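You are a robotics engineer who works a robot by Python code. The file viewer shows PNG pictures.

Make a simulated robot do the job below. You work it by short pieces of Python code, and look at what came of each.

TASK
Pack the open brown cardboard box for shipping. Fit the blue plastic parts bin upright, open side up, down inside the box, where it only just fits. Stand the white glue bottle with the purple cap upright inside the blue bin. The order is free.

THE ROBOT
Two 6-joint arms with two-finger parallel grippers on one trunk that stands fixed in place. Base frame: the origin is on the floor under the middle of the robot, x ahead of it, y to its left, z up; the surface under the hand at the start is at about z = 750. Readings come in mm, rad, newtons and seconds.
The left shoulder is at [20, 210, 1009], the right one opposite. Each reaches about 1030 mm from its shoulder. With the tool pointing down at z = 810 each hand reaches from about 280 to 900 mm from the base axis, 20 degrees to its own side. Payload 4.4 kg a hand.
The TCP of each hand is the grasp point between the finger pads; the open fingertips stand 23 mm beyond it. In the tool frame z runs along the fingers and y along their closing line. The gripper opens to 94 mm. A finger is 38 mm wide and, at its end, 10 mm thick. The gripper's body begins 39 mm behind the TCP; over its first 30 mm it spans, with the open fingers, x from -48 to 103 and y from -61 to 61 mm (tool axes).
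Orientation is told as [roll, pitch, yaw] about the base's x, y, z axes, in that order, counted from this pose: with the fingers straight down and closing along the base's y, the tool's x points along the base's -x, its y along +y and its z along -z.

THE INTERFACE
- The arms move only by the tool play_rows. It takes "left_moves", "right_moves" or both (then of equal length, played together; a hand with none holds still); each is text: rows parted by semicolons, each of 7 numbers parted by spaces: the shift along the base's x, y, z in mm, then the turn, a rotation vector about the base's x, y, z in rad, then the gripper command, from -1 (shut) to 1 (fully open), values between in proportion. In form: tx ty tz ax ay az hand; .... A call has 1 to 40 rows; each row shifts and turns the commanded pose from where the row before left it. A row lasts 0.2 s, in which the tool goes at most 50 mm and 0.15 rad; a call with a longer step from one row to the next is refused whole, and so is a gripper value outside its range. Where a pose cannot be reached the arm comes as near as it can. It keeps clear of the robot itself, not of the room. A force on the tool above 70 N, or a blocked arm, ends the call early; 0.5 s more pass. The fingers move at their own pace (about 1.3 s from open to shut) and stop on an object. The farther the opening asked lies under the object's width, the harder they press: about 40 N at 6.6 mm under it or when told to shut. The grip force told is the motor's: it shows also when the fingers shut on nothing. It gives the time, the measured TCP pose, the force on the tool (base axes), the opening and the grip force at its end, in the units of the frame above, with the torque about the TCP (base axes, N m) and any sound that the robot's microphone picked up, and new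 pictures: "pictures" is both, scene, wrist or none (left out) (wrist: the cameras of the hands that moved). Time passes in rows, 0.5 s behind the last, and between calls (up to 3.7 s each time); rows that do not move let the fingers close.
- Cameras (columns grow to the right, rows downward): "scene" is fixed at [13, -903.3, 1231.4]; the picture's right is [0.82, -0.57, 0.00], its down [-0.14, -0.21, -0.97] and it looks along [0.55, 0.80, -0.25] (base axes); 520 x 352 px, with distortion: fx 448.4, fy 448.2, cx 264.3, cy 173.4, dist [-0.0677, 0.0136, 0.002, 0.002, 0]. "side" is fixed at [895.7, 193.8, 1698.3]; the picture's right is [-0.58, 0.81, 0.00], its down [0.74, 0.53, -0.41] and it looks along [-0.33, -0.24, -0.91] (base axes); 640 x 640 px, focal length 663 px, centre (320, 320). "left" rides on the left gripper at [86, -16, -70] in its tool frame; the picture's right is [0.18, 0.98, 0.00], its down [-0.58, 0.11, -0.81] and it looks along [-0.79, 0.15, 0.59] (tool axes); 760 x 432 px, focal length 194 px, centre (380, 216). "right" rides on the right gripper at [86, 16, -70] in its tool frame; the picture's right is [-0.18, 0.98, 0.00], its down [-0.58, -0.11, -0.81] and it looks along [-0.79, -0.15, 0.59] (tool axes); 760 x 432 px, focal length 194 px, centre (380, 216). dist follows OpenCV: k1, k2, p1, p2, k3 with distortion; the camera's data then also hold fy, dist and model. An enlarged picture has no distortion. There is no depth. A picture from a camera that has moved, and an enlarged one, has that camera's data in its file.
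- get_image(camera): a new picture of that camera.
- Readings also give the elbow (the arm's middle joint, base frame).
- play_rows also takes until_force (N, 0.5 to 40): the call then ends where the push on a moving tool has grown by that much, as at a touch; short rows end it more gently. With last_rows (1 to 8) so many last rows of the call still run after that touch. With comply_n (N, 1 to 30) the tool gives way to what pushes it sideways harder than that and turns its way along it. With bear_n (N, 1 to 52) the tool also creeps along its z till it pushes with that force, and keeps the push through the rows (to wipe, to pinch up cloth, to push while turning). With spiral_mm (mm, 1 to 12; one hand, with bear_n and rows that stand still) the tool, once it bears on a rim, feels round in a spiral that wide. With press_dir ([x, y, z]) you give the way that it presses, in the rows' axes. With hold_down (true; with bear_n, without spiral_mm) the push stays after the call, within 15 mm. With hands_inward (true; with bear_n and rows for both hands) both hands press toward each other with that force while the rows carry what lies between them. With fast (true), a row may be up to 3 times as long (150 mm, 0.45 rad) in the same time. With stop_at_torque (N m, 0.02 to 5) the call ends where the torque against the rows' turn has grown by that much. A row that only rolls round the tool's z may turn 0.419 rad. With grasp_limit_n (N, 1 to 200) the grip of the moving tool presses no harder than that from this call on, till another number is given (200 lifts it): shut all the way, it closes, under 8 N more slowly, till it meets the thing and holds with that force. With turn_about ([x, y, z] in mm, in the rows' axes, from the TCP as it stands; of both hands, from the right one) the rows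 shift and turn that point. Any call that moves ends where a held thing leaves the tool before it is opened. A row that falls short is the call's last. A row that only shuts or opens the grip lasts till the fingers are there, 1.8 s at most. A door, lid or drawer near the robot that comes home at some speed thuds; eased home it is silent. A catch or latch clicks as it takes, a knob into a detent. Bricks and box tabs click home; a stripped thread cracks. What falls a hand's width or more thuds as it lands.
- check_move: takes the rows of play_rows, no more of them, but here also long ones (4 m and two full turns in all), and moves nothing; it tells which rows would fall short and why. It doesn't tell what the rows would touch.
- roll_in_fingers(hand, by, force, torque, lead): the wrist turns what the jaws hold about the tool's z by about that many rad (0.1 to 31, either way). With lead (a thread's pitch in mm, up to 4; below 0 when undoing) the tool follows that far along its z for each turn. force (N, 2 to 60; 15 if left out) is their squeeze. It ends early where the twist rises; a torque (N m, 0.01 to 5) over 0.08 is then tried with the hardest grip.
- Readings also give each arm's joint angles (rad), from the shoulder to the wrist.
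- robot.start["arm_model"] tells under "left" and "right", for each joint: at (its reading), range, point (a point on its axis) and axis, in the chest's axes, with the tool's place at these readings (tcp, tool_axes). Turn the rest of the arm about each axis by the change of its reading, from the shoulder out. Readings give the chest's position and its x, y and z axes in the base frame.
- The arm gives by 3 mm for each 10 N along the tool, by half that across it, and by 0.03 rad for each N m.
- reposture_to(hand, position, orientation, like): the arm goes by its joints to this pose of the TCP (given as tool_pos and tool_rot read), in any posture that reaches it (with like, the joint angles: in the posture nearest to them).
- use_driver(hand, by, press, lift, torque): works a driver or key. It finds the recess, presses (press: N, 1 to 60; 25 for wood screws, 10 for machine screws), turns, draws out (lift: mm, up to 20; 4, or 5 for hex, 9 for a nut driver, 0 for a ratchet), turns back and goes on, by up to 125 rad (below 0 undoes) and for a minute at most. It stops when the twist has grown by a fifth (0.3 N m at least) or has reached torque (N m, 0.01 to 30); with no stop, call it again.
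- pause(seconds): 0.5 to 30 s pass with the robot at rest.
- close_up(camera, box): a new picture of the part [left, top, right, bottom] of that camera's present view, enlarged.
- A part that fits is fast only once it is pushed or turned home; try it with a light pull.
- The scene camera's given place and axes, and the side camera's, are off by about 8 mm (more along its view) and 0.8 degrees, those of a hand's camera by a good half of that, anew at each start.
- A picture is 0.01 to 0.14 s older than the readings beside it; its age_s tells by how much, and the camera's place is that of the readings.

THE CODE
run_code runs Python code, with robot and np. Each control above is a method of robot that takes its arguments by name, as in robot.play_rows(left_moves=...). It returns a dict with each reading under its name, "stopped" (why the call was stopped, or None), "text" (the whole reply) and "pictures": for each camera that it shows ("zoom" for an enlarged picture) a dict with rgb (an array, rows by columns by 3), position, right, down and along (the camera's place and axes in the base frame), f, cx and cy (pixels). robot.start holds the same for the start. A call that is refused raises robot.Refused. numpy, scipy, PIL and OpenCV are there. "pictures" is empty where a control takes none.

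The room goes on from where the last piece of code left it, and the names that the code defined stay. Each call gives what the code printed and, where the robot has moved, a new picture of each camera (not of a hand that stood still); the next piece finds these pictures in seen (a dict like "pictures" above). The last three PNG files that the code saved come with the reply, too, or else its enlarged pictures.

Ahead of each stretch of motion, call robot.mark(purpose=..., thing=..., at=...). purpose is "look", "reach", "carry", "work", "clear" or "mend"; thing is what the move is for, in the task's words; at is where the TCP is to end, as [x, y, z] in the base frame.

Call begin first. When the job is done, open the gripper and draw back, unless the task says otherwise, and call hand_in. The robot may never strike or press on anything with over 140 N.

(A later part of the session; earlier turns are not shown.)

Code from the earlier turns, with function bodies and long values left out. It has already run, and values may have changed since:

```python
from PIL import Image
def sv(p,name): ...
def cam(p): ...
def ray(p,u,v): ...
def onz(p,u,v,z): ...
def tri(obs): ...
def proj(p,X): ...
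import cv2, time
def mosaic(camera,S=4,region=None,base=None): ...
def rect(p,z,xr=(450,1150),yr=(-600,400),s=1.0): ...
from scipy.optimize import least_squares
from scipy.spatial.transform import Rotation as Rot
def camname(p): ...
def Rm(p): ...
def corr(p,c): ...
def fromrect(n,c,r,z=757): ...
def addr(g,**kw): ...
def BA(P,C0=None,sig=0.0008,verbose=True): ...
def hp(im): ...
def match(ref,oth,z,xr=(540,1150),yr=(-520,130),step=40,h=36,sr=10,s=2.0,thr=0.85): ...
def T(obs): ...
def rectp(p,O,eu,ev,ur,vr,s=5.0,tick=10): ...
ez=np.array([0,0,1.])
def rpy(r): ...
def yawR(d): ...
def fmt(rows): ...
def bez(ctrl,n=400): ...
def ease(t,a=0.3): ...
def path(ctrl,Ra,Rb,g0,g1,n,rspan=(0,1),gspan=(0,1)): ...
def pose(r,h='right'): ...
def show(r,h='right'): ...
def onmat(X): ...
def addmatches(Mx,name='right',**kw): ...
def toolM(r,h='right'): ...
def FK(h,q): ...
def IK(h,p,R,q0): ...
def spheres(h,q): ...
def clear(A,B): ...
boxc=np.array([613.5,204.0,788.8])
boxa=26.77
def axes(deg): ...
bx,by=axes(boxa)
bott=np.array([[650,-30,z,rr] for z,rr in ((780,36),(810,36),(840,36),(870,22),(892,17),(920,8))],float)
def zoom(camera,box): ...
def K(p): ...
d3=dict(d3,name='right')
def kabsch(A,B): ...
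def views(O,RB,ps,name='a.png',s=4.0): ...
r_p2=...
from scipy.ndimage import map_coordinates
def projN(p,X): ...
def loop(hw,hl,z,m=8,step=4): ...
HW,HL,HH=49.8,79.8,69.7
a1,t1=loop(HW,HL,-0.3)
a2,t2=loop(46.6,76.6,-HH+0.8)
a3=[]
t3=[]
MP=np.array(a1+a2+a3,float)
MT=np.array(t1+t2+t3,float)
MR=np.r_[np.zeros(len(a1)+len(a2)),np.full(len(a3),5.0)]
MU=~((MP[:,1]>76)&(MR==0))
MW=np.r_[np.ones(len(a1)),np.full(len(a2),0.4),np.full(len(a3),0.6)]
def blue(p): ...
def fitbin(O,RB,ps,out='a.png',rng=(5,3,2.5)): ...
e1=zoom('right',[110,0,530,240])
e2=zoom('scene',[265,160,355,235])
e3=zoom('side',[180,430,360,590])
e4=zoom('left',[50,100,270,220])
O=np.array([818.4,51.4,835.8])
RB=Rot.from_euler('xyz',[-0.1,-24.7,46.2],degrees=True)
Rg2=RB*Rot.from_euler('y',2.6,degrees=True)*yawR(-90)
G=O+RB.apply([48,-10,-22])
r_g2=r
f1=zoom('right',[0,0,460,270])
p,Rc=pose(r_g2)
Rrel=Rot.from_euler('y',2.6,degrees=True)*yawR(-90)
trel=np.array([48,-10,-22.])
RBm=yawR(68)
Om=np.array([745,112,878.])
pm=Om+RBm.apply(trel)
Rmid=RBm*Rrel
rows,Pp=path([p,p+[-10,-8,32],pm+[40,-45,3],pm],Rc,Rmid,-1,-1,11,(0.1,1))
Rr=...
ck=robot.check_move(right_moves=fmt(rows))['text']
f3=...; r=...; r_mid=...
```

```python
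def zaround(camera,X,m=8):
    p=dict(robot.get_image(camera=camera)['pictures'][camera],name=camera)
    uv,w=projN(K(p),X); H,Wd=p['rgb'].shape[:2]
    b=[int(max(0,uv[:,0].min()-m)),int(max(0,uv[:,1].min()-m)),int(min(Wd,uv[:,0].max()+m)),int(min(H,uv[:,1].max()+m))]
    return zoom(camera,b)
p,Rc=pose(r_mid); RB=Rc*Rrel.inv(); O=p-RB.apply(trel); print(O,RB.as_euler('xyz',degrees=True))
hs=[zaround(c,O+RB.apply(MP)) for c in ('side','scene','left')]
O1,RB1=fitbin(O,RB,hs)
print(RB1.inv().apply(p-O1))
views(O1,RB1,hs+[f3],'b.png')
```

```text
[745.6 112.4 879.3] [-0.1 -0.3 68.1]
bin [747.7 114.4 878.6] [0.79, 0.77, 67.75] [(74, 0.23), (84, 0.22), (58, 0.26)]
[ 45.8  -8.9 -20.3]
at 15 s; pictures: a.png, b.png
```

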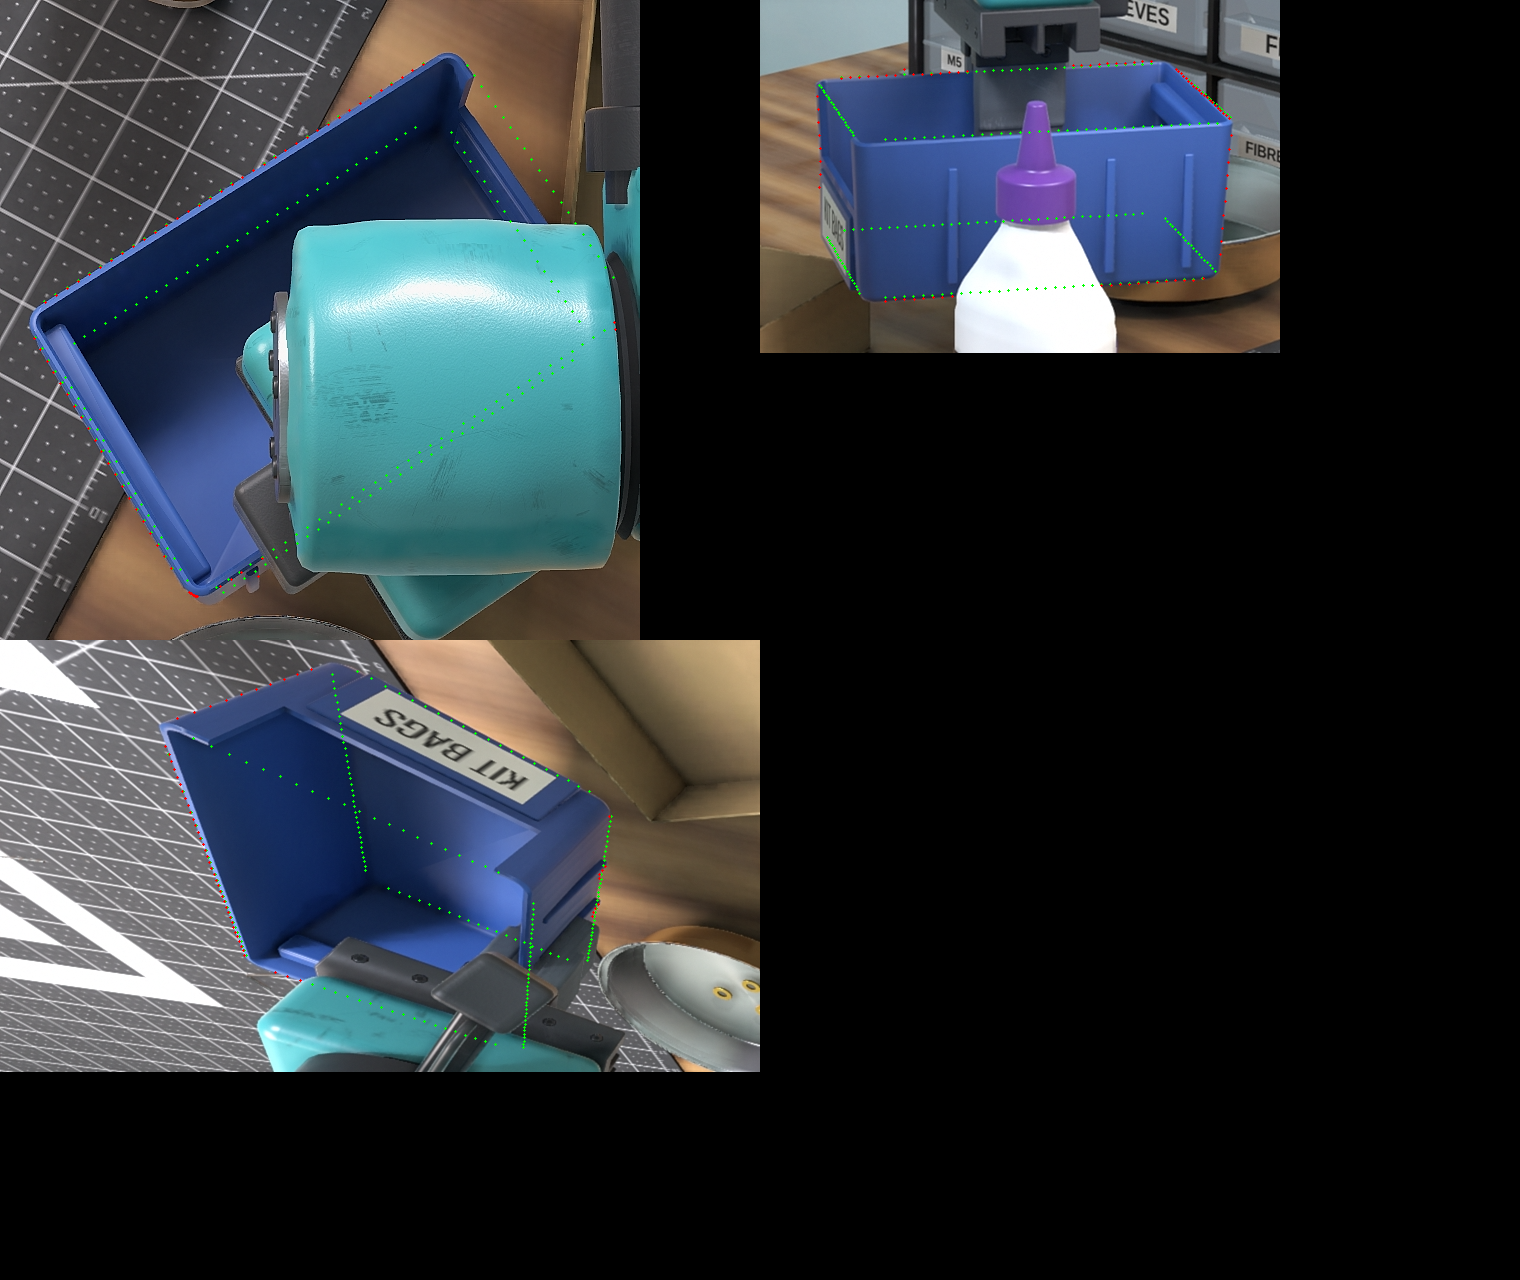

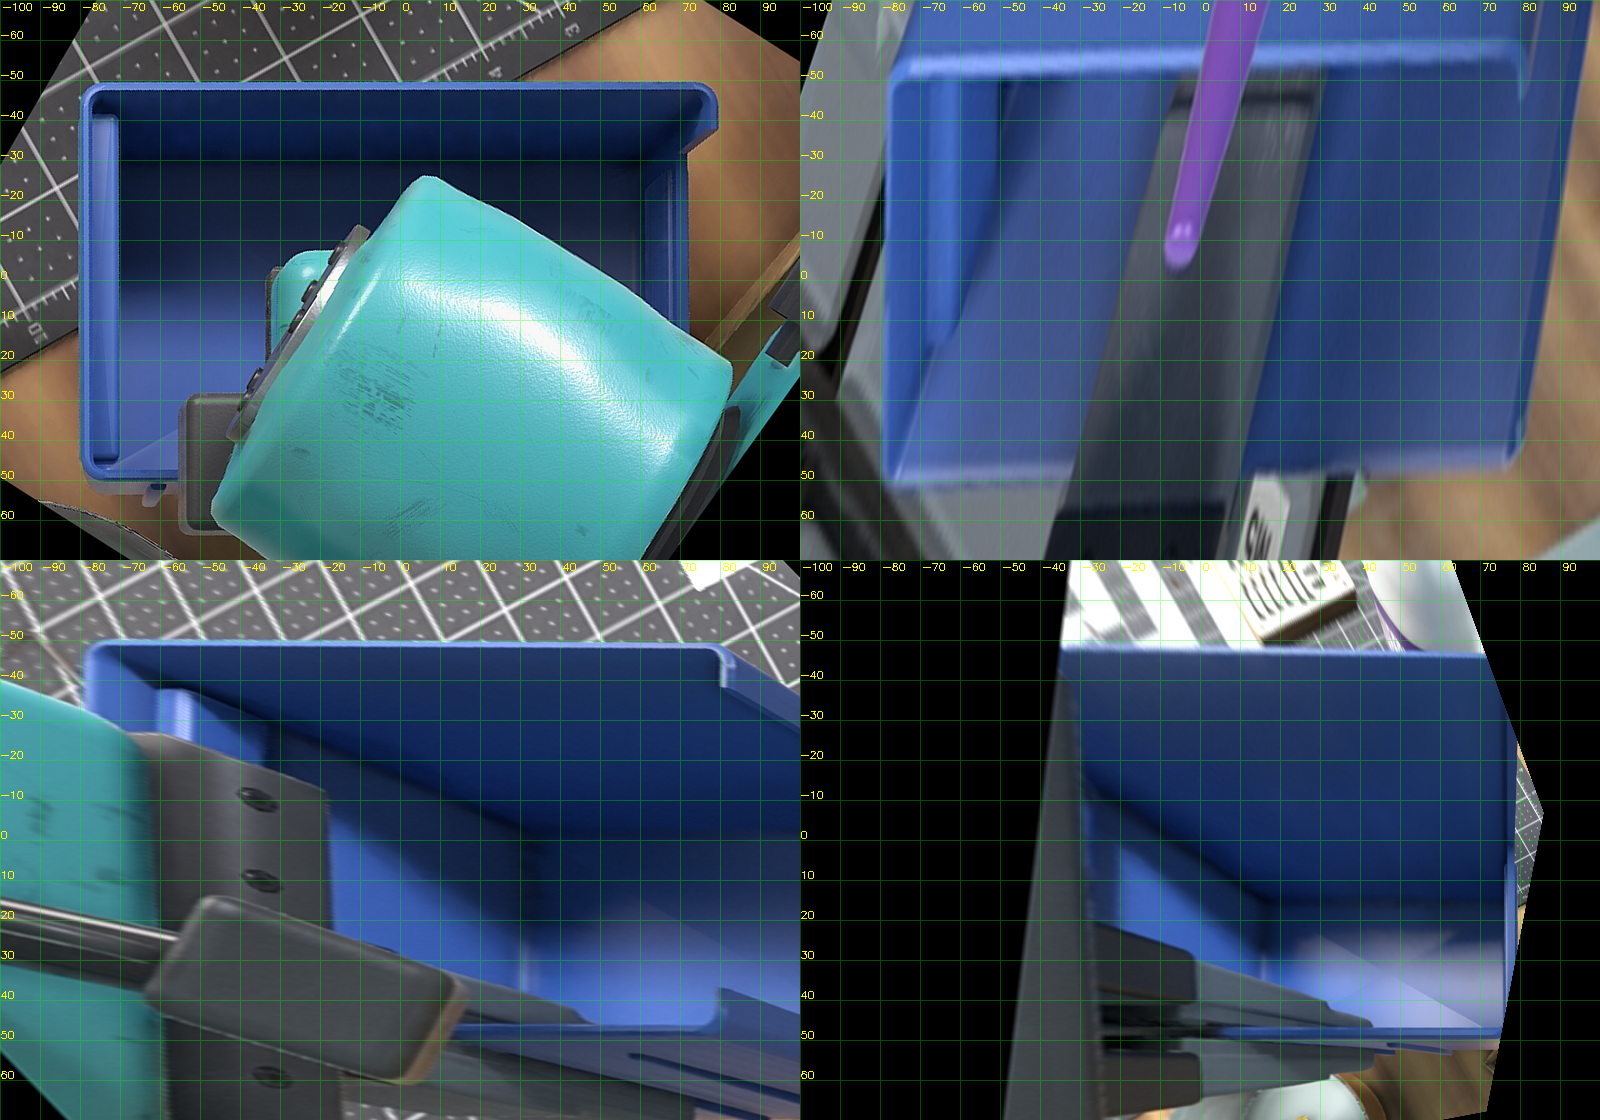

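```python
Oa=(O+O1)/2; RBa=Rot.concatenate([RB,RB1]).mean()
trel=RBa.inv().apply(p-Oa); Rrel=RBa.inv()*Rc
RBt=yawR(boxa+90); Ot=boxc+1.5*bx-5.5*by; Ot[2]=869
pt=Ot+RBt.apply(trel); Rt=RBt*Rrel
rows,Pp=path([p,pt+[25,-10,14],pt],Rc,Rt,-1,-1,12)
qR=IK('right',pt,Rt,r_mid['right_joint angles']); print(pt,clear(spheres('left',r_mid['left_joint angles']),spheres('right',qR)),clear(spheres('right',qR),bott))
ck=robot.check_move(right_moves=fmt(rows))['text']; print(ck)
if ck.startswith('every row'):
    robot.mark(purpose='carry',thing='blue plastic parts bin',at=[round(float(pt[0])),round(float(pt[1])),800.])
    r=robot.play_rows(right_moves=fmt(rows),pictures='none'); show(r); r_h=r
    p,Rc=pose(r); RB=Rc*Rrel.inv(); O=p-RB.apply(trel); print(O,RB.as_euler('xyz',degrees=True))
    BX=np.array([boxc+sx*86*bx+sy*64*by+[0,0,dz] for sx in (-1,1) for sy in (-1,1) for dz in (0,-39)])
    hs=[zaround(c,np.vstack([O+RB.apply(MP),BX]),4) for c in ('side','scene','left')]
    O1,RB1=fitbin(O,RB,hs)
```

```text
max step 23.0 0.102
[604.6 245.9 847.8] 42.31697151559489 174.16157739887356
every row is in reach
t 18.1 stopped None
  tool_pos [604.6, 246.2, 846.6]
  tool_rot [-0.038, -0.008, 0.474]
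  wrist_force [-0.2, 0.3, -1.4]
  ft_torque [0.05, -0.02, -0.03]
  opening [2.8]
  gripper_force [40.4]
  joint angles [-0.738, 1.227, 0.0, 1.297, -0.382, 0.899, 0.541]
  elbow [357.3, 32.3, 1225.1]
[617.5 200.1 867.8] [ -0.    0.1 117. ]
bin [617.8 200.3 869.3] [-0.14, 0.38, 116.76] [(33, 0.3), (95, 0.13), (49, 0.14)]
at 18 s; pictures: scene, right, side, a.png
```

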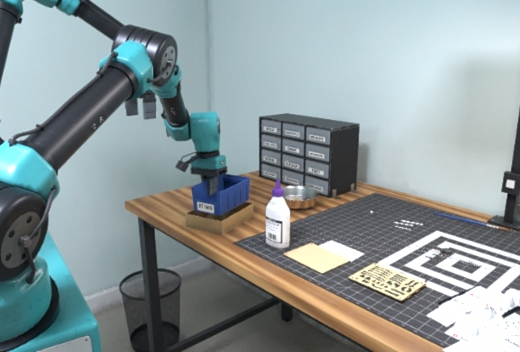

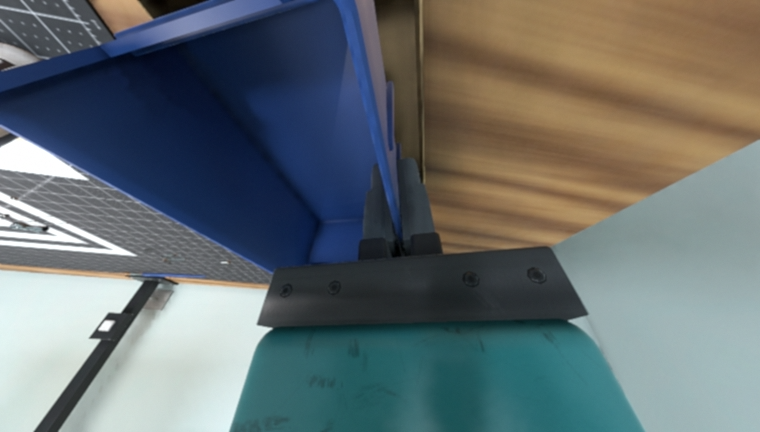

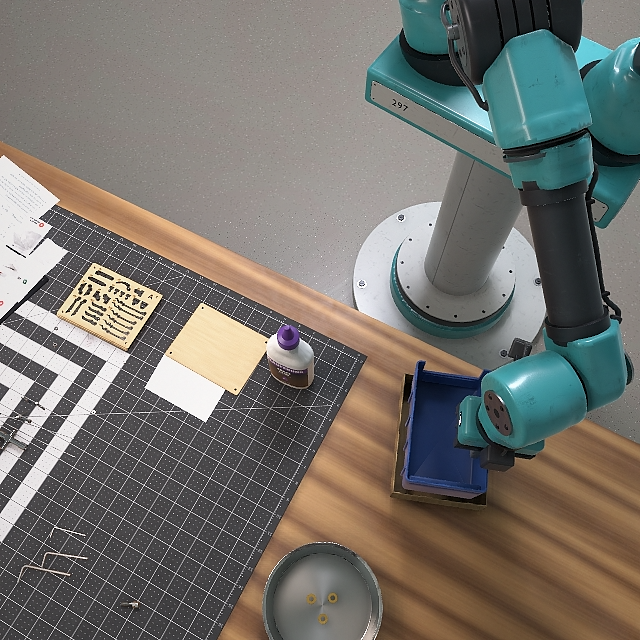

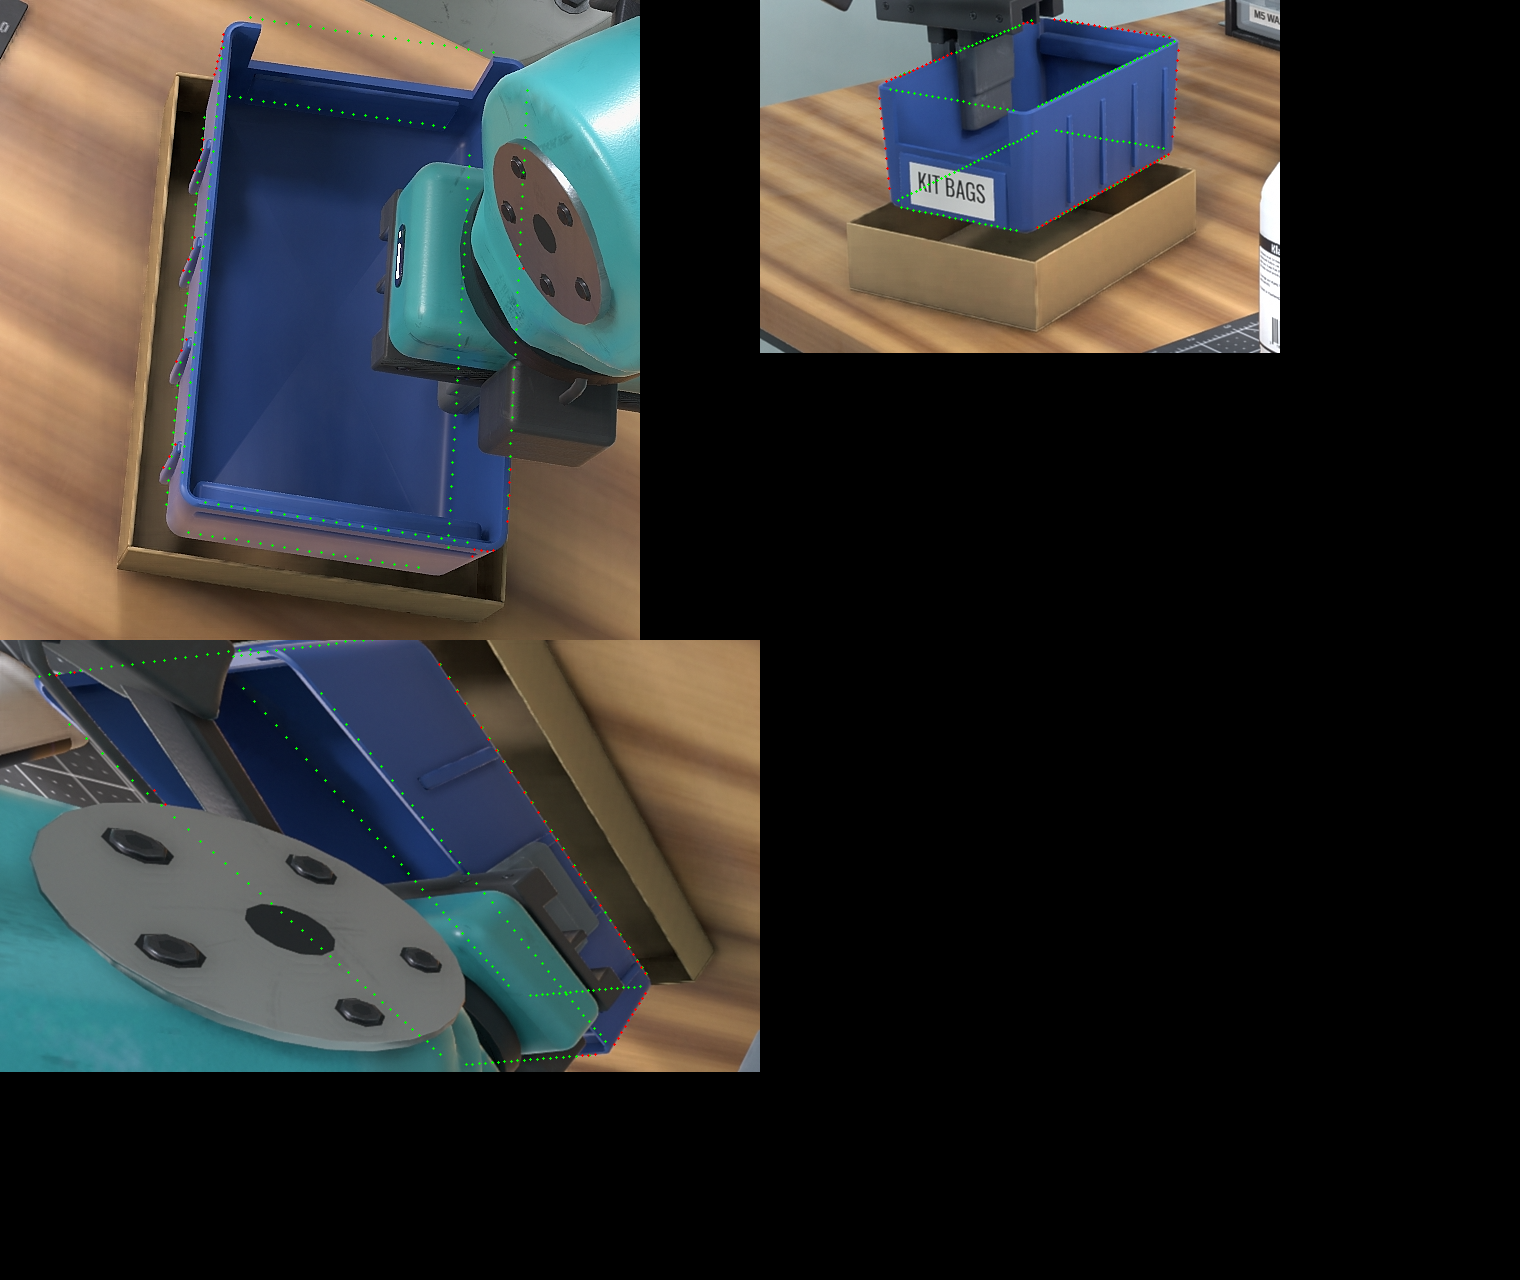

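```python
print('offset in box frame',(O1-boxc)@bx,(O1-boxc)@by)
q=K(hs[0])
ims=[rectp(q,[boxc[0],boxc[1],z],bx,-by,(-100,100),(-75,75),4.5) for z in (788.8,O1[2]-69,O1[2])]
w=zoom('right',[300,0,520,220])
ims.append(rectp(K(w),boxc,bx,-by,(-100,100),(-75,75),4.5))
Image.fromarray(np.vstack([np.hstack(ims[:2]),np.hstack(ims[2:])])).save('a.png')
tp,TM=toolM(r_h); print('outer finger face',(tp+TM@[0,11.4,23]-boxc)@by)
```

```text
offset in box frame 2.1563339841799642 -5.211977155317847
outer finger face 52.204737312194055
at 18 s; pictures: a.png
```

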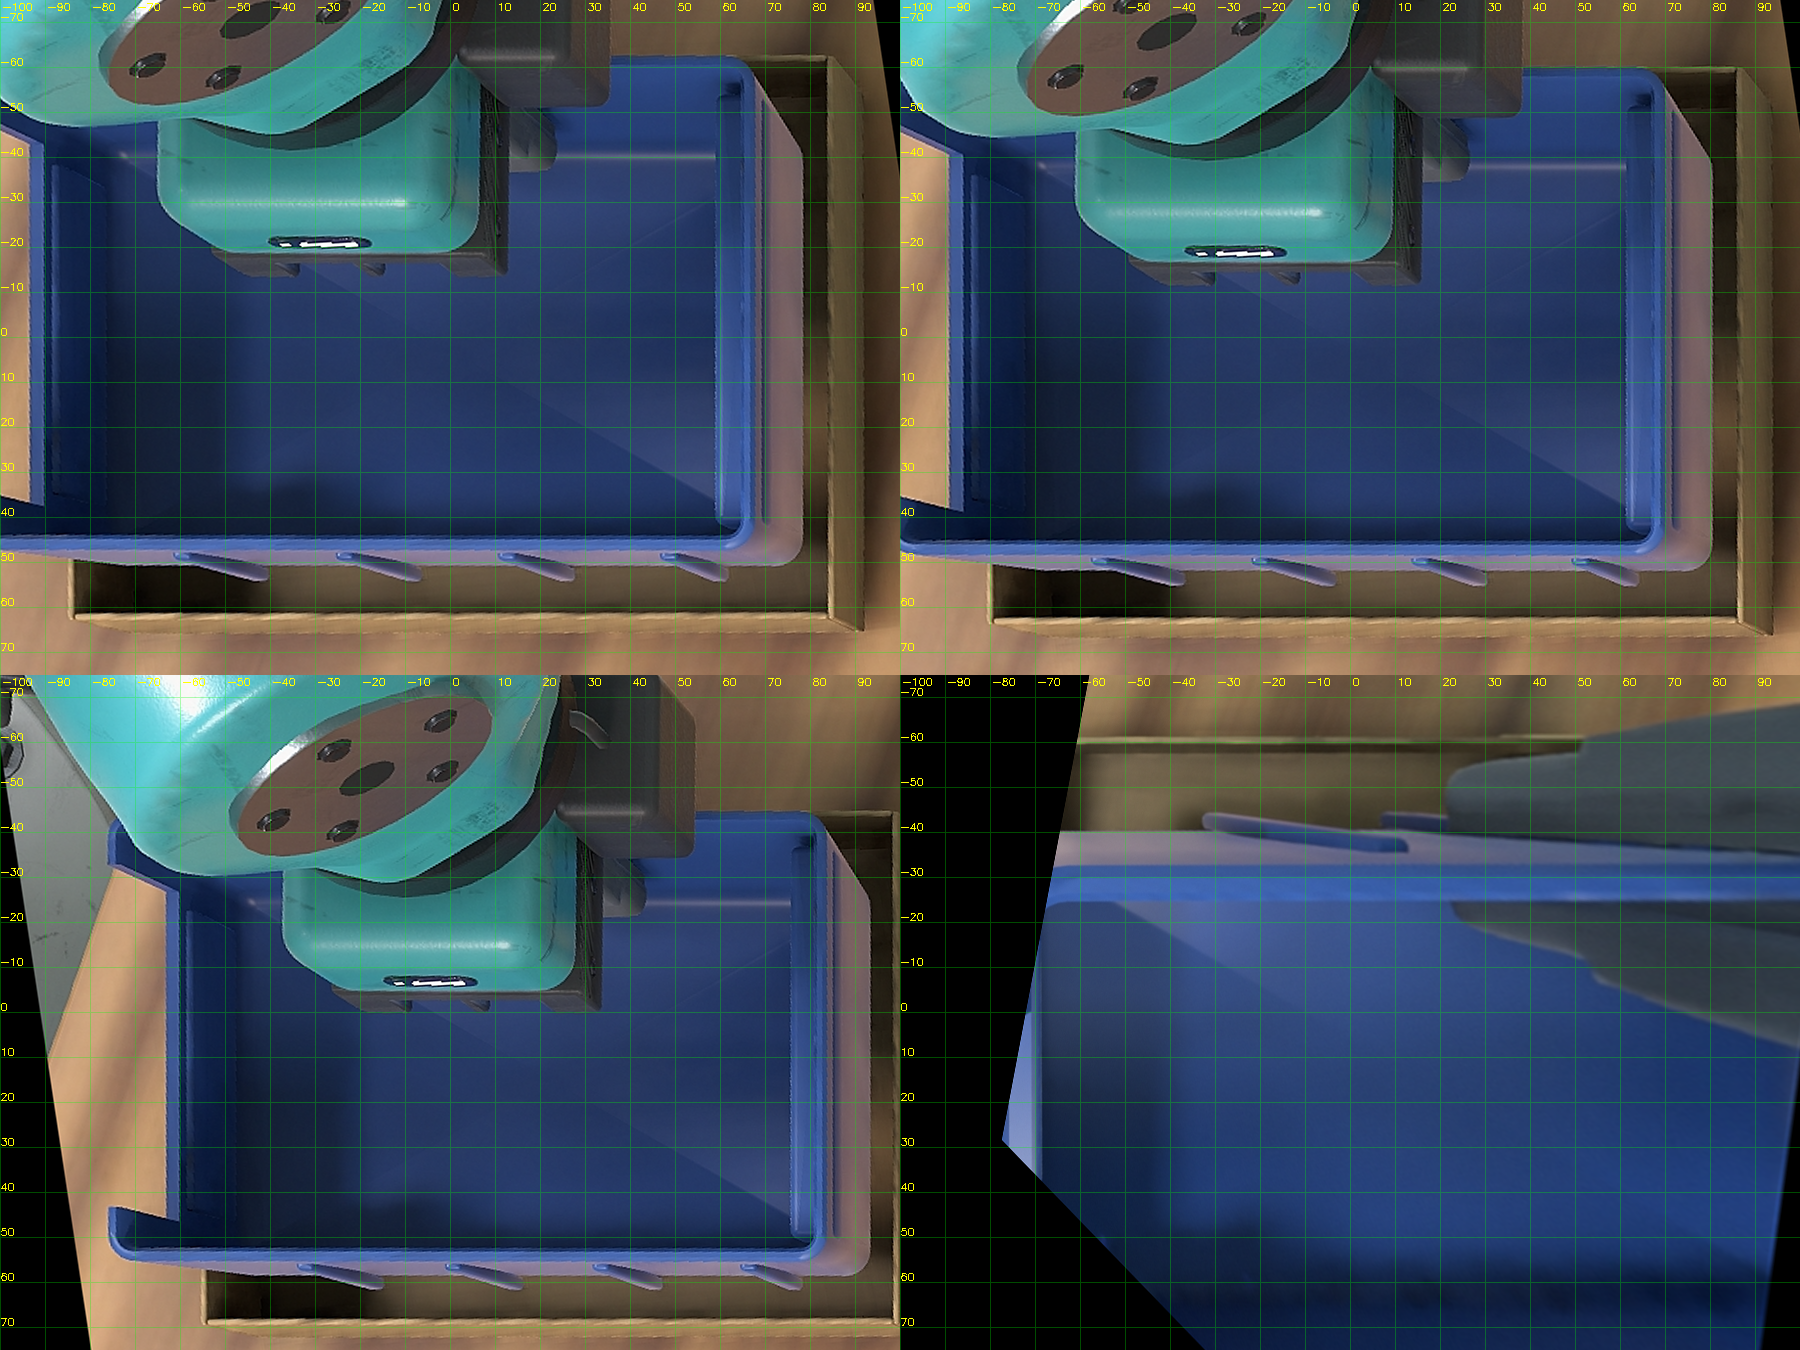

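```python
dz=[3,5,5,5,5,5,5,5,4,3,2,2,1.5,1.5]
rows=np.array([np.r_[(-0.75*bx if i<2 else 0*bx)+[0,0,-d],0,0,0,-1] for i,d in enumerate(dz)])
robot.mark(purpose='carry',thing='blue plastic parts bin',at=[603.,245.,799.])
r=robot.play_rows(right_moves=fmt(rows),until_force=4,pictures='none'); show(r); r_d=r
p,Rc=pose(r); RB=Rc*Rrel.inv(); O=p-RB.apply(trel); print(O,RB.as_euler('xyz',degrees=True))
hs=[zaround(c,np.vstack([O+RB.apply(MP),BX]),4) for c in ('side','scene','left')]
O1,RB1=fitbin(O,RB,hs); print('offset in box frame',(O1-boxc)@bx,(O1-boxc)@by)
```

```text
t 21.4 stopped stopped in row 14 (right hand): the force on the tool changed by as much as was asked; the commanded pose now lies on the row's line, as far along as the tool got
  tool_pos [602.7, 246.2, 800.3]
  tool_rot [-0.042, -0.005, 0.474]
  wrist_force [0.2, 0.5, 0.8]
  ft_torque [-0.09, 0.04, -0.05]
  opening [2.8]
  gripper_force [39.2]
  joint angles [-0.721, 1.29, 0.0, 1.3, -0.412, 0.84, 0.565]
  elbow [369.4, 45.1, 1196.6]
[615.6 200.2 821.7] [  0.1   0.3 117. ]
bin [616.1 200.9 820.3] [-0.5, -0.5, 116.64] [(45, 0.67), (48, 0.12), (10, 0.39)]
offset in box frame 0.9305325519490278 -3.9202959469363323
at 21 s; pictures: scene, right, side, a.png
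```

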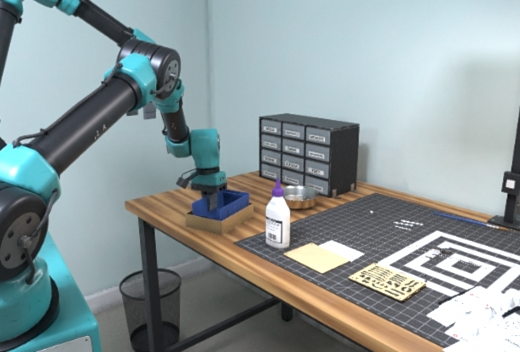

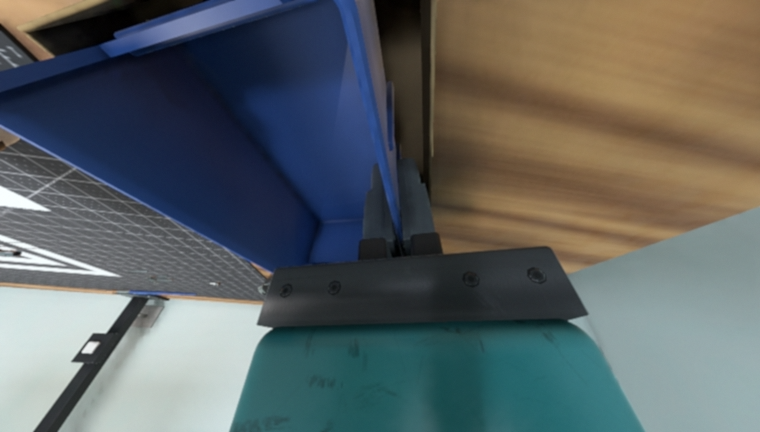

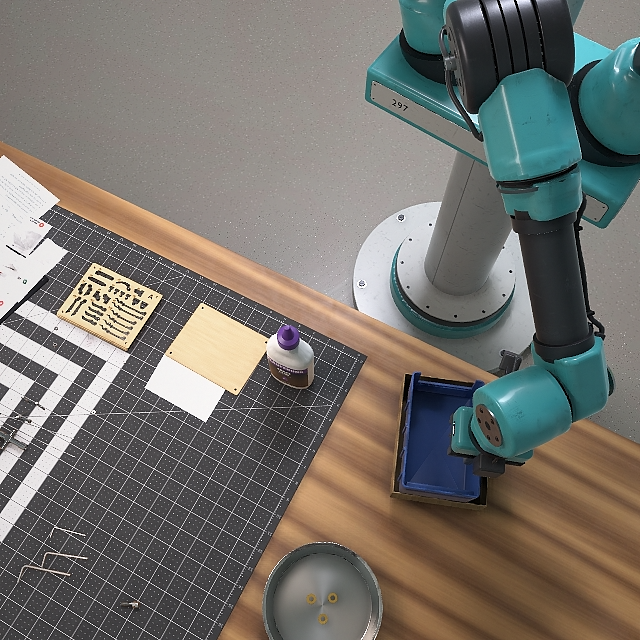

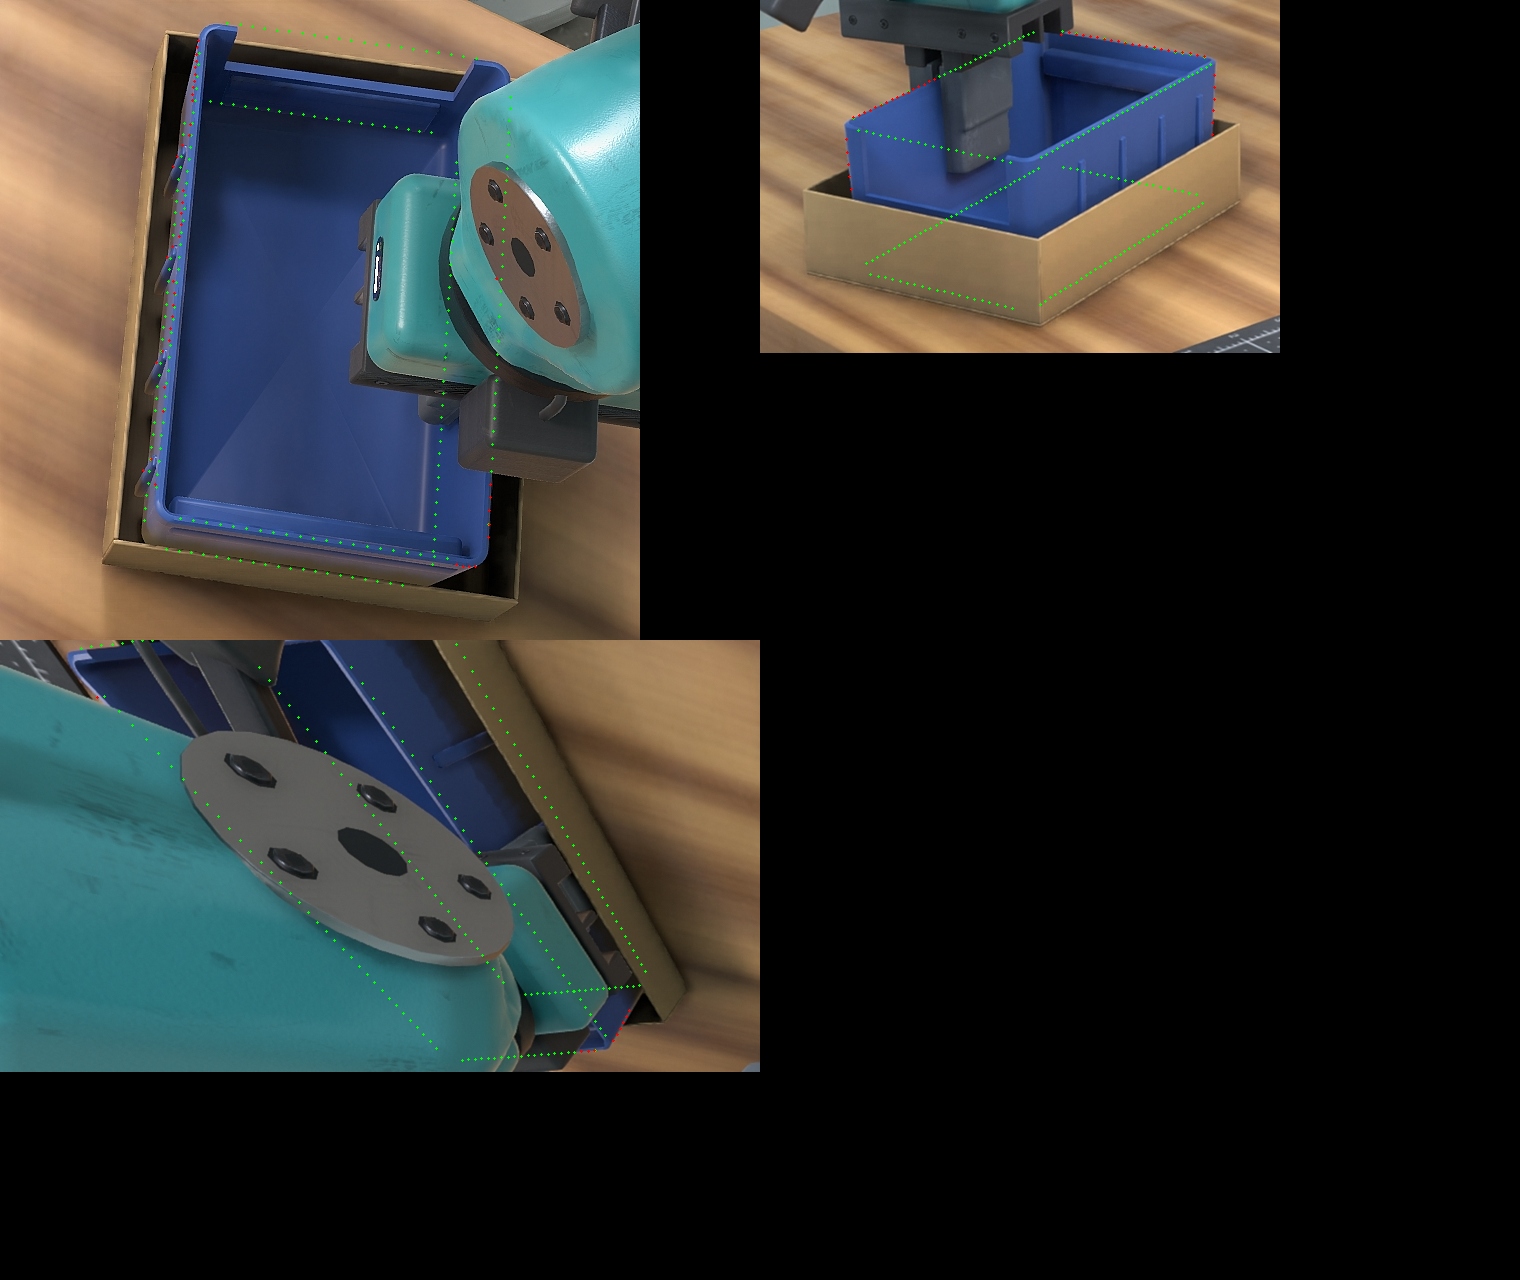

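```python
p,Rc=pose(r_d); up=Rc.apply([0,0,1.])
GB=np.array([650.0,-30.3,898.]); preB=GB+[0,0,55]; RgB=yawR(-81)
p1=p+56*up
rows1,_=path([p,p1],Rc,Rc,-0.72,-0.72,4)
rows1=np.vstack([[0,0,0,0,0,0,-0.72],rows1])
rows2,Pp=path([p1,p1+[0,-15,70],preB+[-10,70,35],preB],Rc,RgB,-0.72,0.35,19,(0,0.97),(0.15,0.6))
q=np.array(r_d['right_joint angles']);Rr=Rc;o=[];SL=spheres('left',r_d['left_joint angles'])
for row,pp in zip(rows2,Pp[1:]):
    Rr=Rot.from_rotvec(row[3:6])*Rr; q=IK('right',pp,Rr,q); S=spheres('right',q); o.append(np.r_[pp,clear(S,bott),clear(S,SL)])
o=np.array(o); print(o[::2],q)
ck=robot.check_move(right_moves=fmt(np.vstack([rows1,rows2])))['text']; print(ck)
if ck.startswith('every row') and o[:,4].min()>20 and o[:,3].min()>10:
    robot.mark(purpose='clear',thing='blue plastic parts bin',at=[float(v) for v in p1.round()])
    r=robot.play_rows(right_moves=fmt(rows1),pictures='none'); show(r)
    if r['stopped'] is None and r['right_opening']>10 and abs(r['right_wrist_force'][2])<1.2:
        robot.mark(purpose='reach',thing='white glue bottle with the purple cap',at=[float(v) for v in GB.round()])
        r=robot.play_rows(right_moves=fmt(rows2),pictures='none'); show(r); r_pb=r
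```

```text
max step 19.7 0.0
max step 24.1 0.146
[[601.4 247.7 858.3 176.3  37.1]
 [602.2 240.8 873.6 169.1  41.9]
 [605.8 218.1 898.2 149.9  63.7]
 [612.8 179.  923.3 123.4  86.9]
 [620.9 135.4 942.   97.4 108.7]
 [629.3  89.9 955.1  72.  141.6]
 [637.7  43.1 962.3  49.3 181.4]
 [644.9   1.7 961.8  33.7 220.1]
 [648.9 -22.6 956.3  26.8 244.5]
 [650.  -30.3 953.   25.  252.6]] [-0.4  0.8  0.   1.6 -0.4  0.9  2.1]
every row is in reach
t 23.1 stopped None
  tool_pos [602.5, 247.1, 854.0]
  tool_rot [-0.04, -0.014, 0.472]
  wrist_force [-0.5, 0.2, -0.3]
  ft_torque [-0.02, 0.01, 0.02]
  opening [12.5]
  gripper_force [0.1]
  joint angles [-0.744, 1.215, 0.0, 1.302, -0.38, 0.902, 0.545]
  elbow [353.8, 36.4, 1229.2]
t 27.3 stopped None
  tool_pos [650.4, -30.5, 951.7]
  tool_rot [0.007, -0.004, -1.413]
  wrist_force [0.0, -0.5, 0.2]
  ft_torque [0.01, -0.01, -0.03]
  opening [64.4]
  gripper_force [0.1]
  joint angles [-0.419, 0.817, 0.0, 1.627, -0.422, 0.887, 2.131]
  elbow [356.6, -170.2, 1331.0]
at 27 s; pictures: scene, right, side
```

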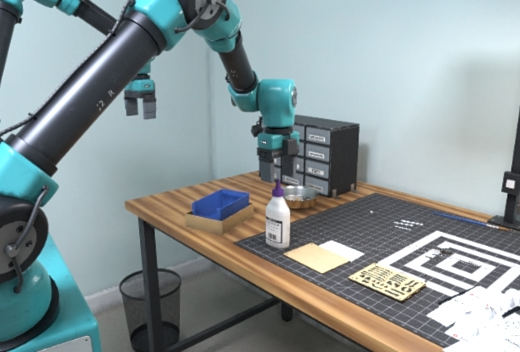

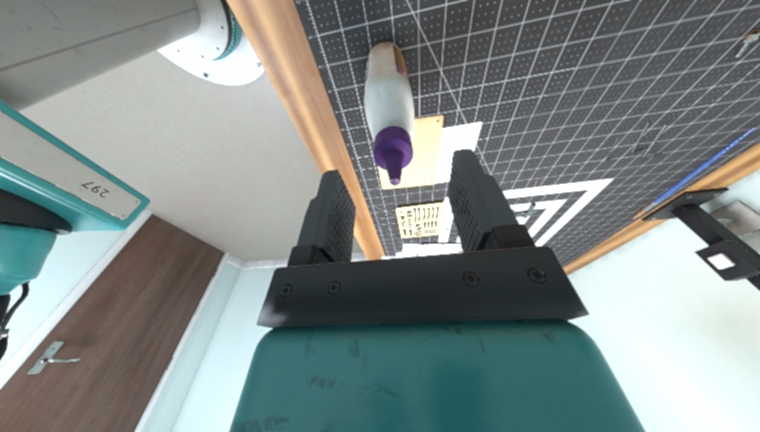

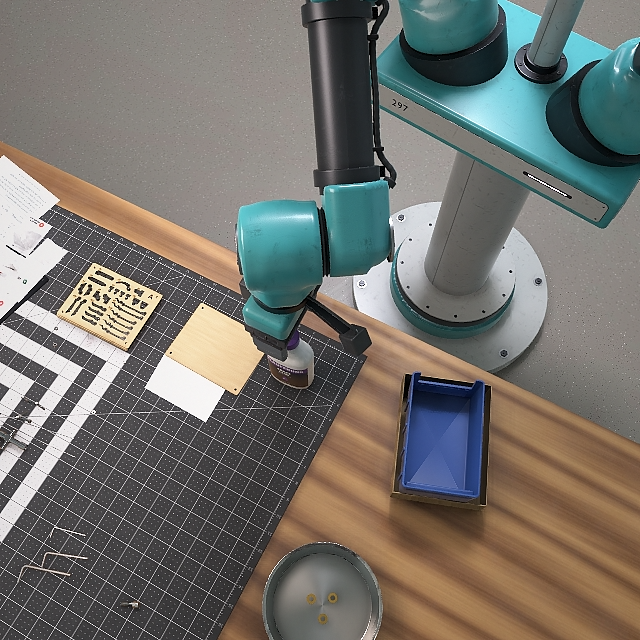

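```python
w=zoom('right',[300,30,500,200]); tp,TM=toolM(r_pb)
ey_=yawR(-81).apply([0,1,0.])
i1=rectp(K(w),[650,-30.3,800],ey_,-ez,(-50,50),(-140,55),4.0)
hs=[zaround(c,np.vstack([O+RB.apply(MP),BX]),4) for c in ('side','scene','left')]
O1,RB1=fitbin(O1,RB1,hs,'b.png'); print('offset in box frame',(O1-boxc)@bx,(O1-boxc)@by)
Image.fromarray(i1).save('a.png')
```

```text
bin [616.1 200.8 821.3] [0.02, 0.49, 116.84] [(57, 0.11), (69, 0.11), (63, 0.1)]
offset in box frame 0.8219236714959695 -4.038960377283909
at 27 s; pictures: b.png, a.png
```

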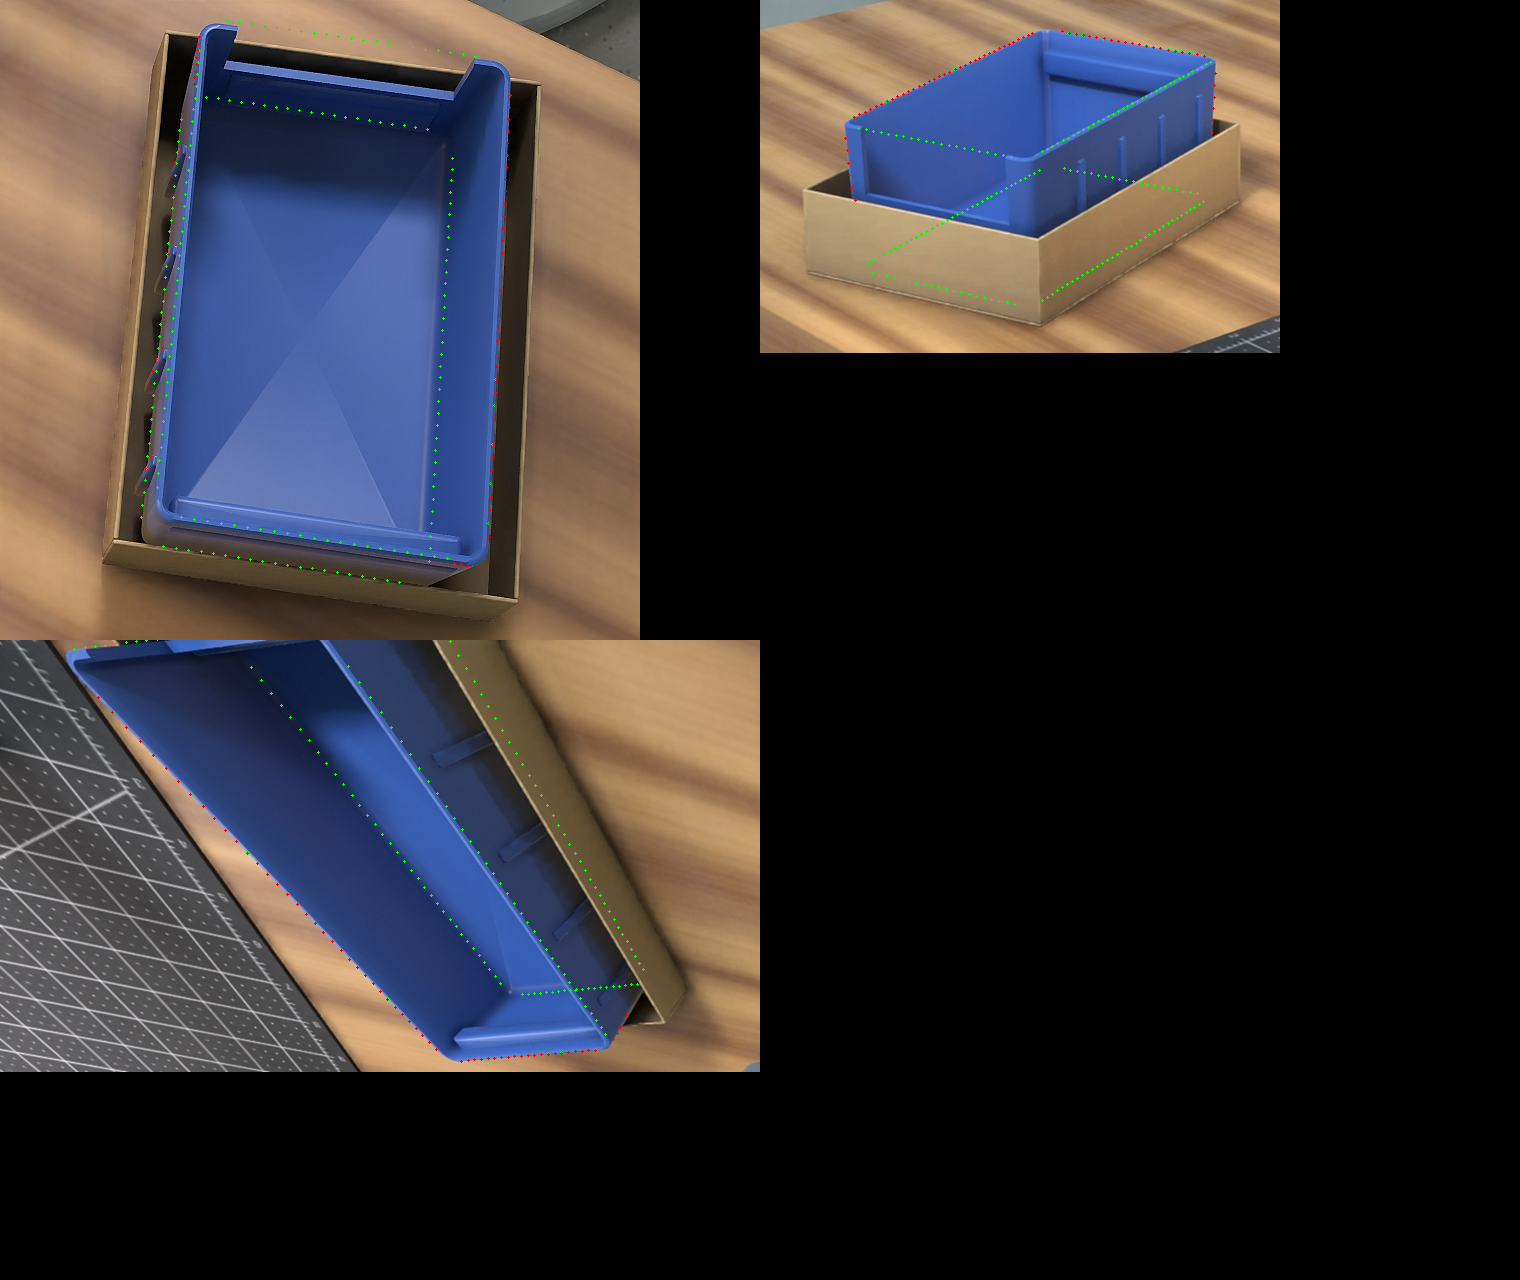

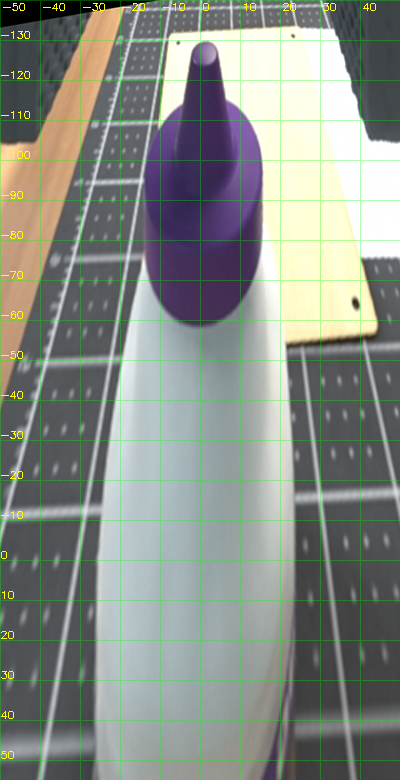

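```python
GB2=GB+0.8*ey_
rows,_=path([preB,GB2],RgB,RgB,0.35,-0.1,5,gspan=(0.3,1))
rows=np.vstack([rows,[0,0,0,0,0,0,-0.1],[0,0,0,0,0,0,-1]])
robot.mark(purpose='reach',thing='white glue bottle with the purple cap',at=[float(v) for v in GB2.round()])
r=robot.play_rows(right_moves=fmt(rows),pictures='none'); show(r); r_gb=r
w0=zoom('right',[280,50,520,270]); w1=zoom('scene',[232,160,322,255])
```

```text
max step 15.7 0.0
t 29.1 stopped None
  tool_pos [651.1, -30.9, 897.7]
  tool_rot [0.005, -0.004, -1.413]
  wrist_force [-0.1, 0.4, -0.1]
  ft_torque [0.01, 0.01, 0.02]
  opening [28.9]
  gripper_force [40.2]
  joint angles [-0.389, 0.883, 0.0, 1.663, -0.469, 0.791, 2.169]
  elbow [379.0, -161.1, 1310.6]
at 29 s; pictures: scene, right, side, 181_zoom.png, 182_zoom.png
```

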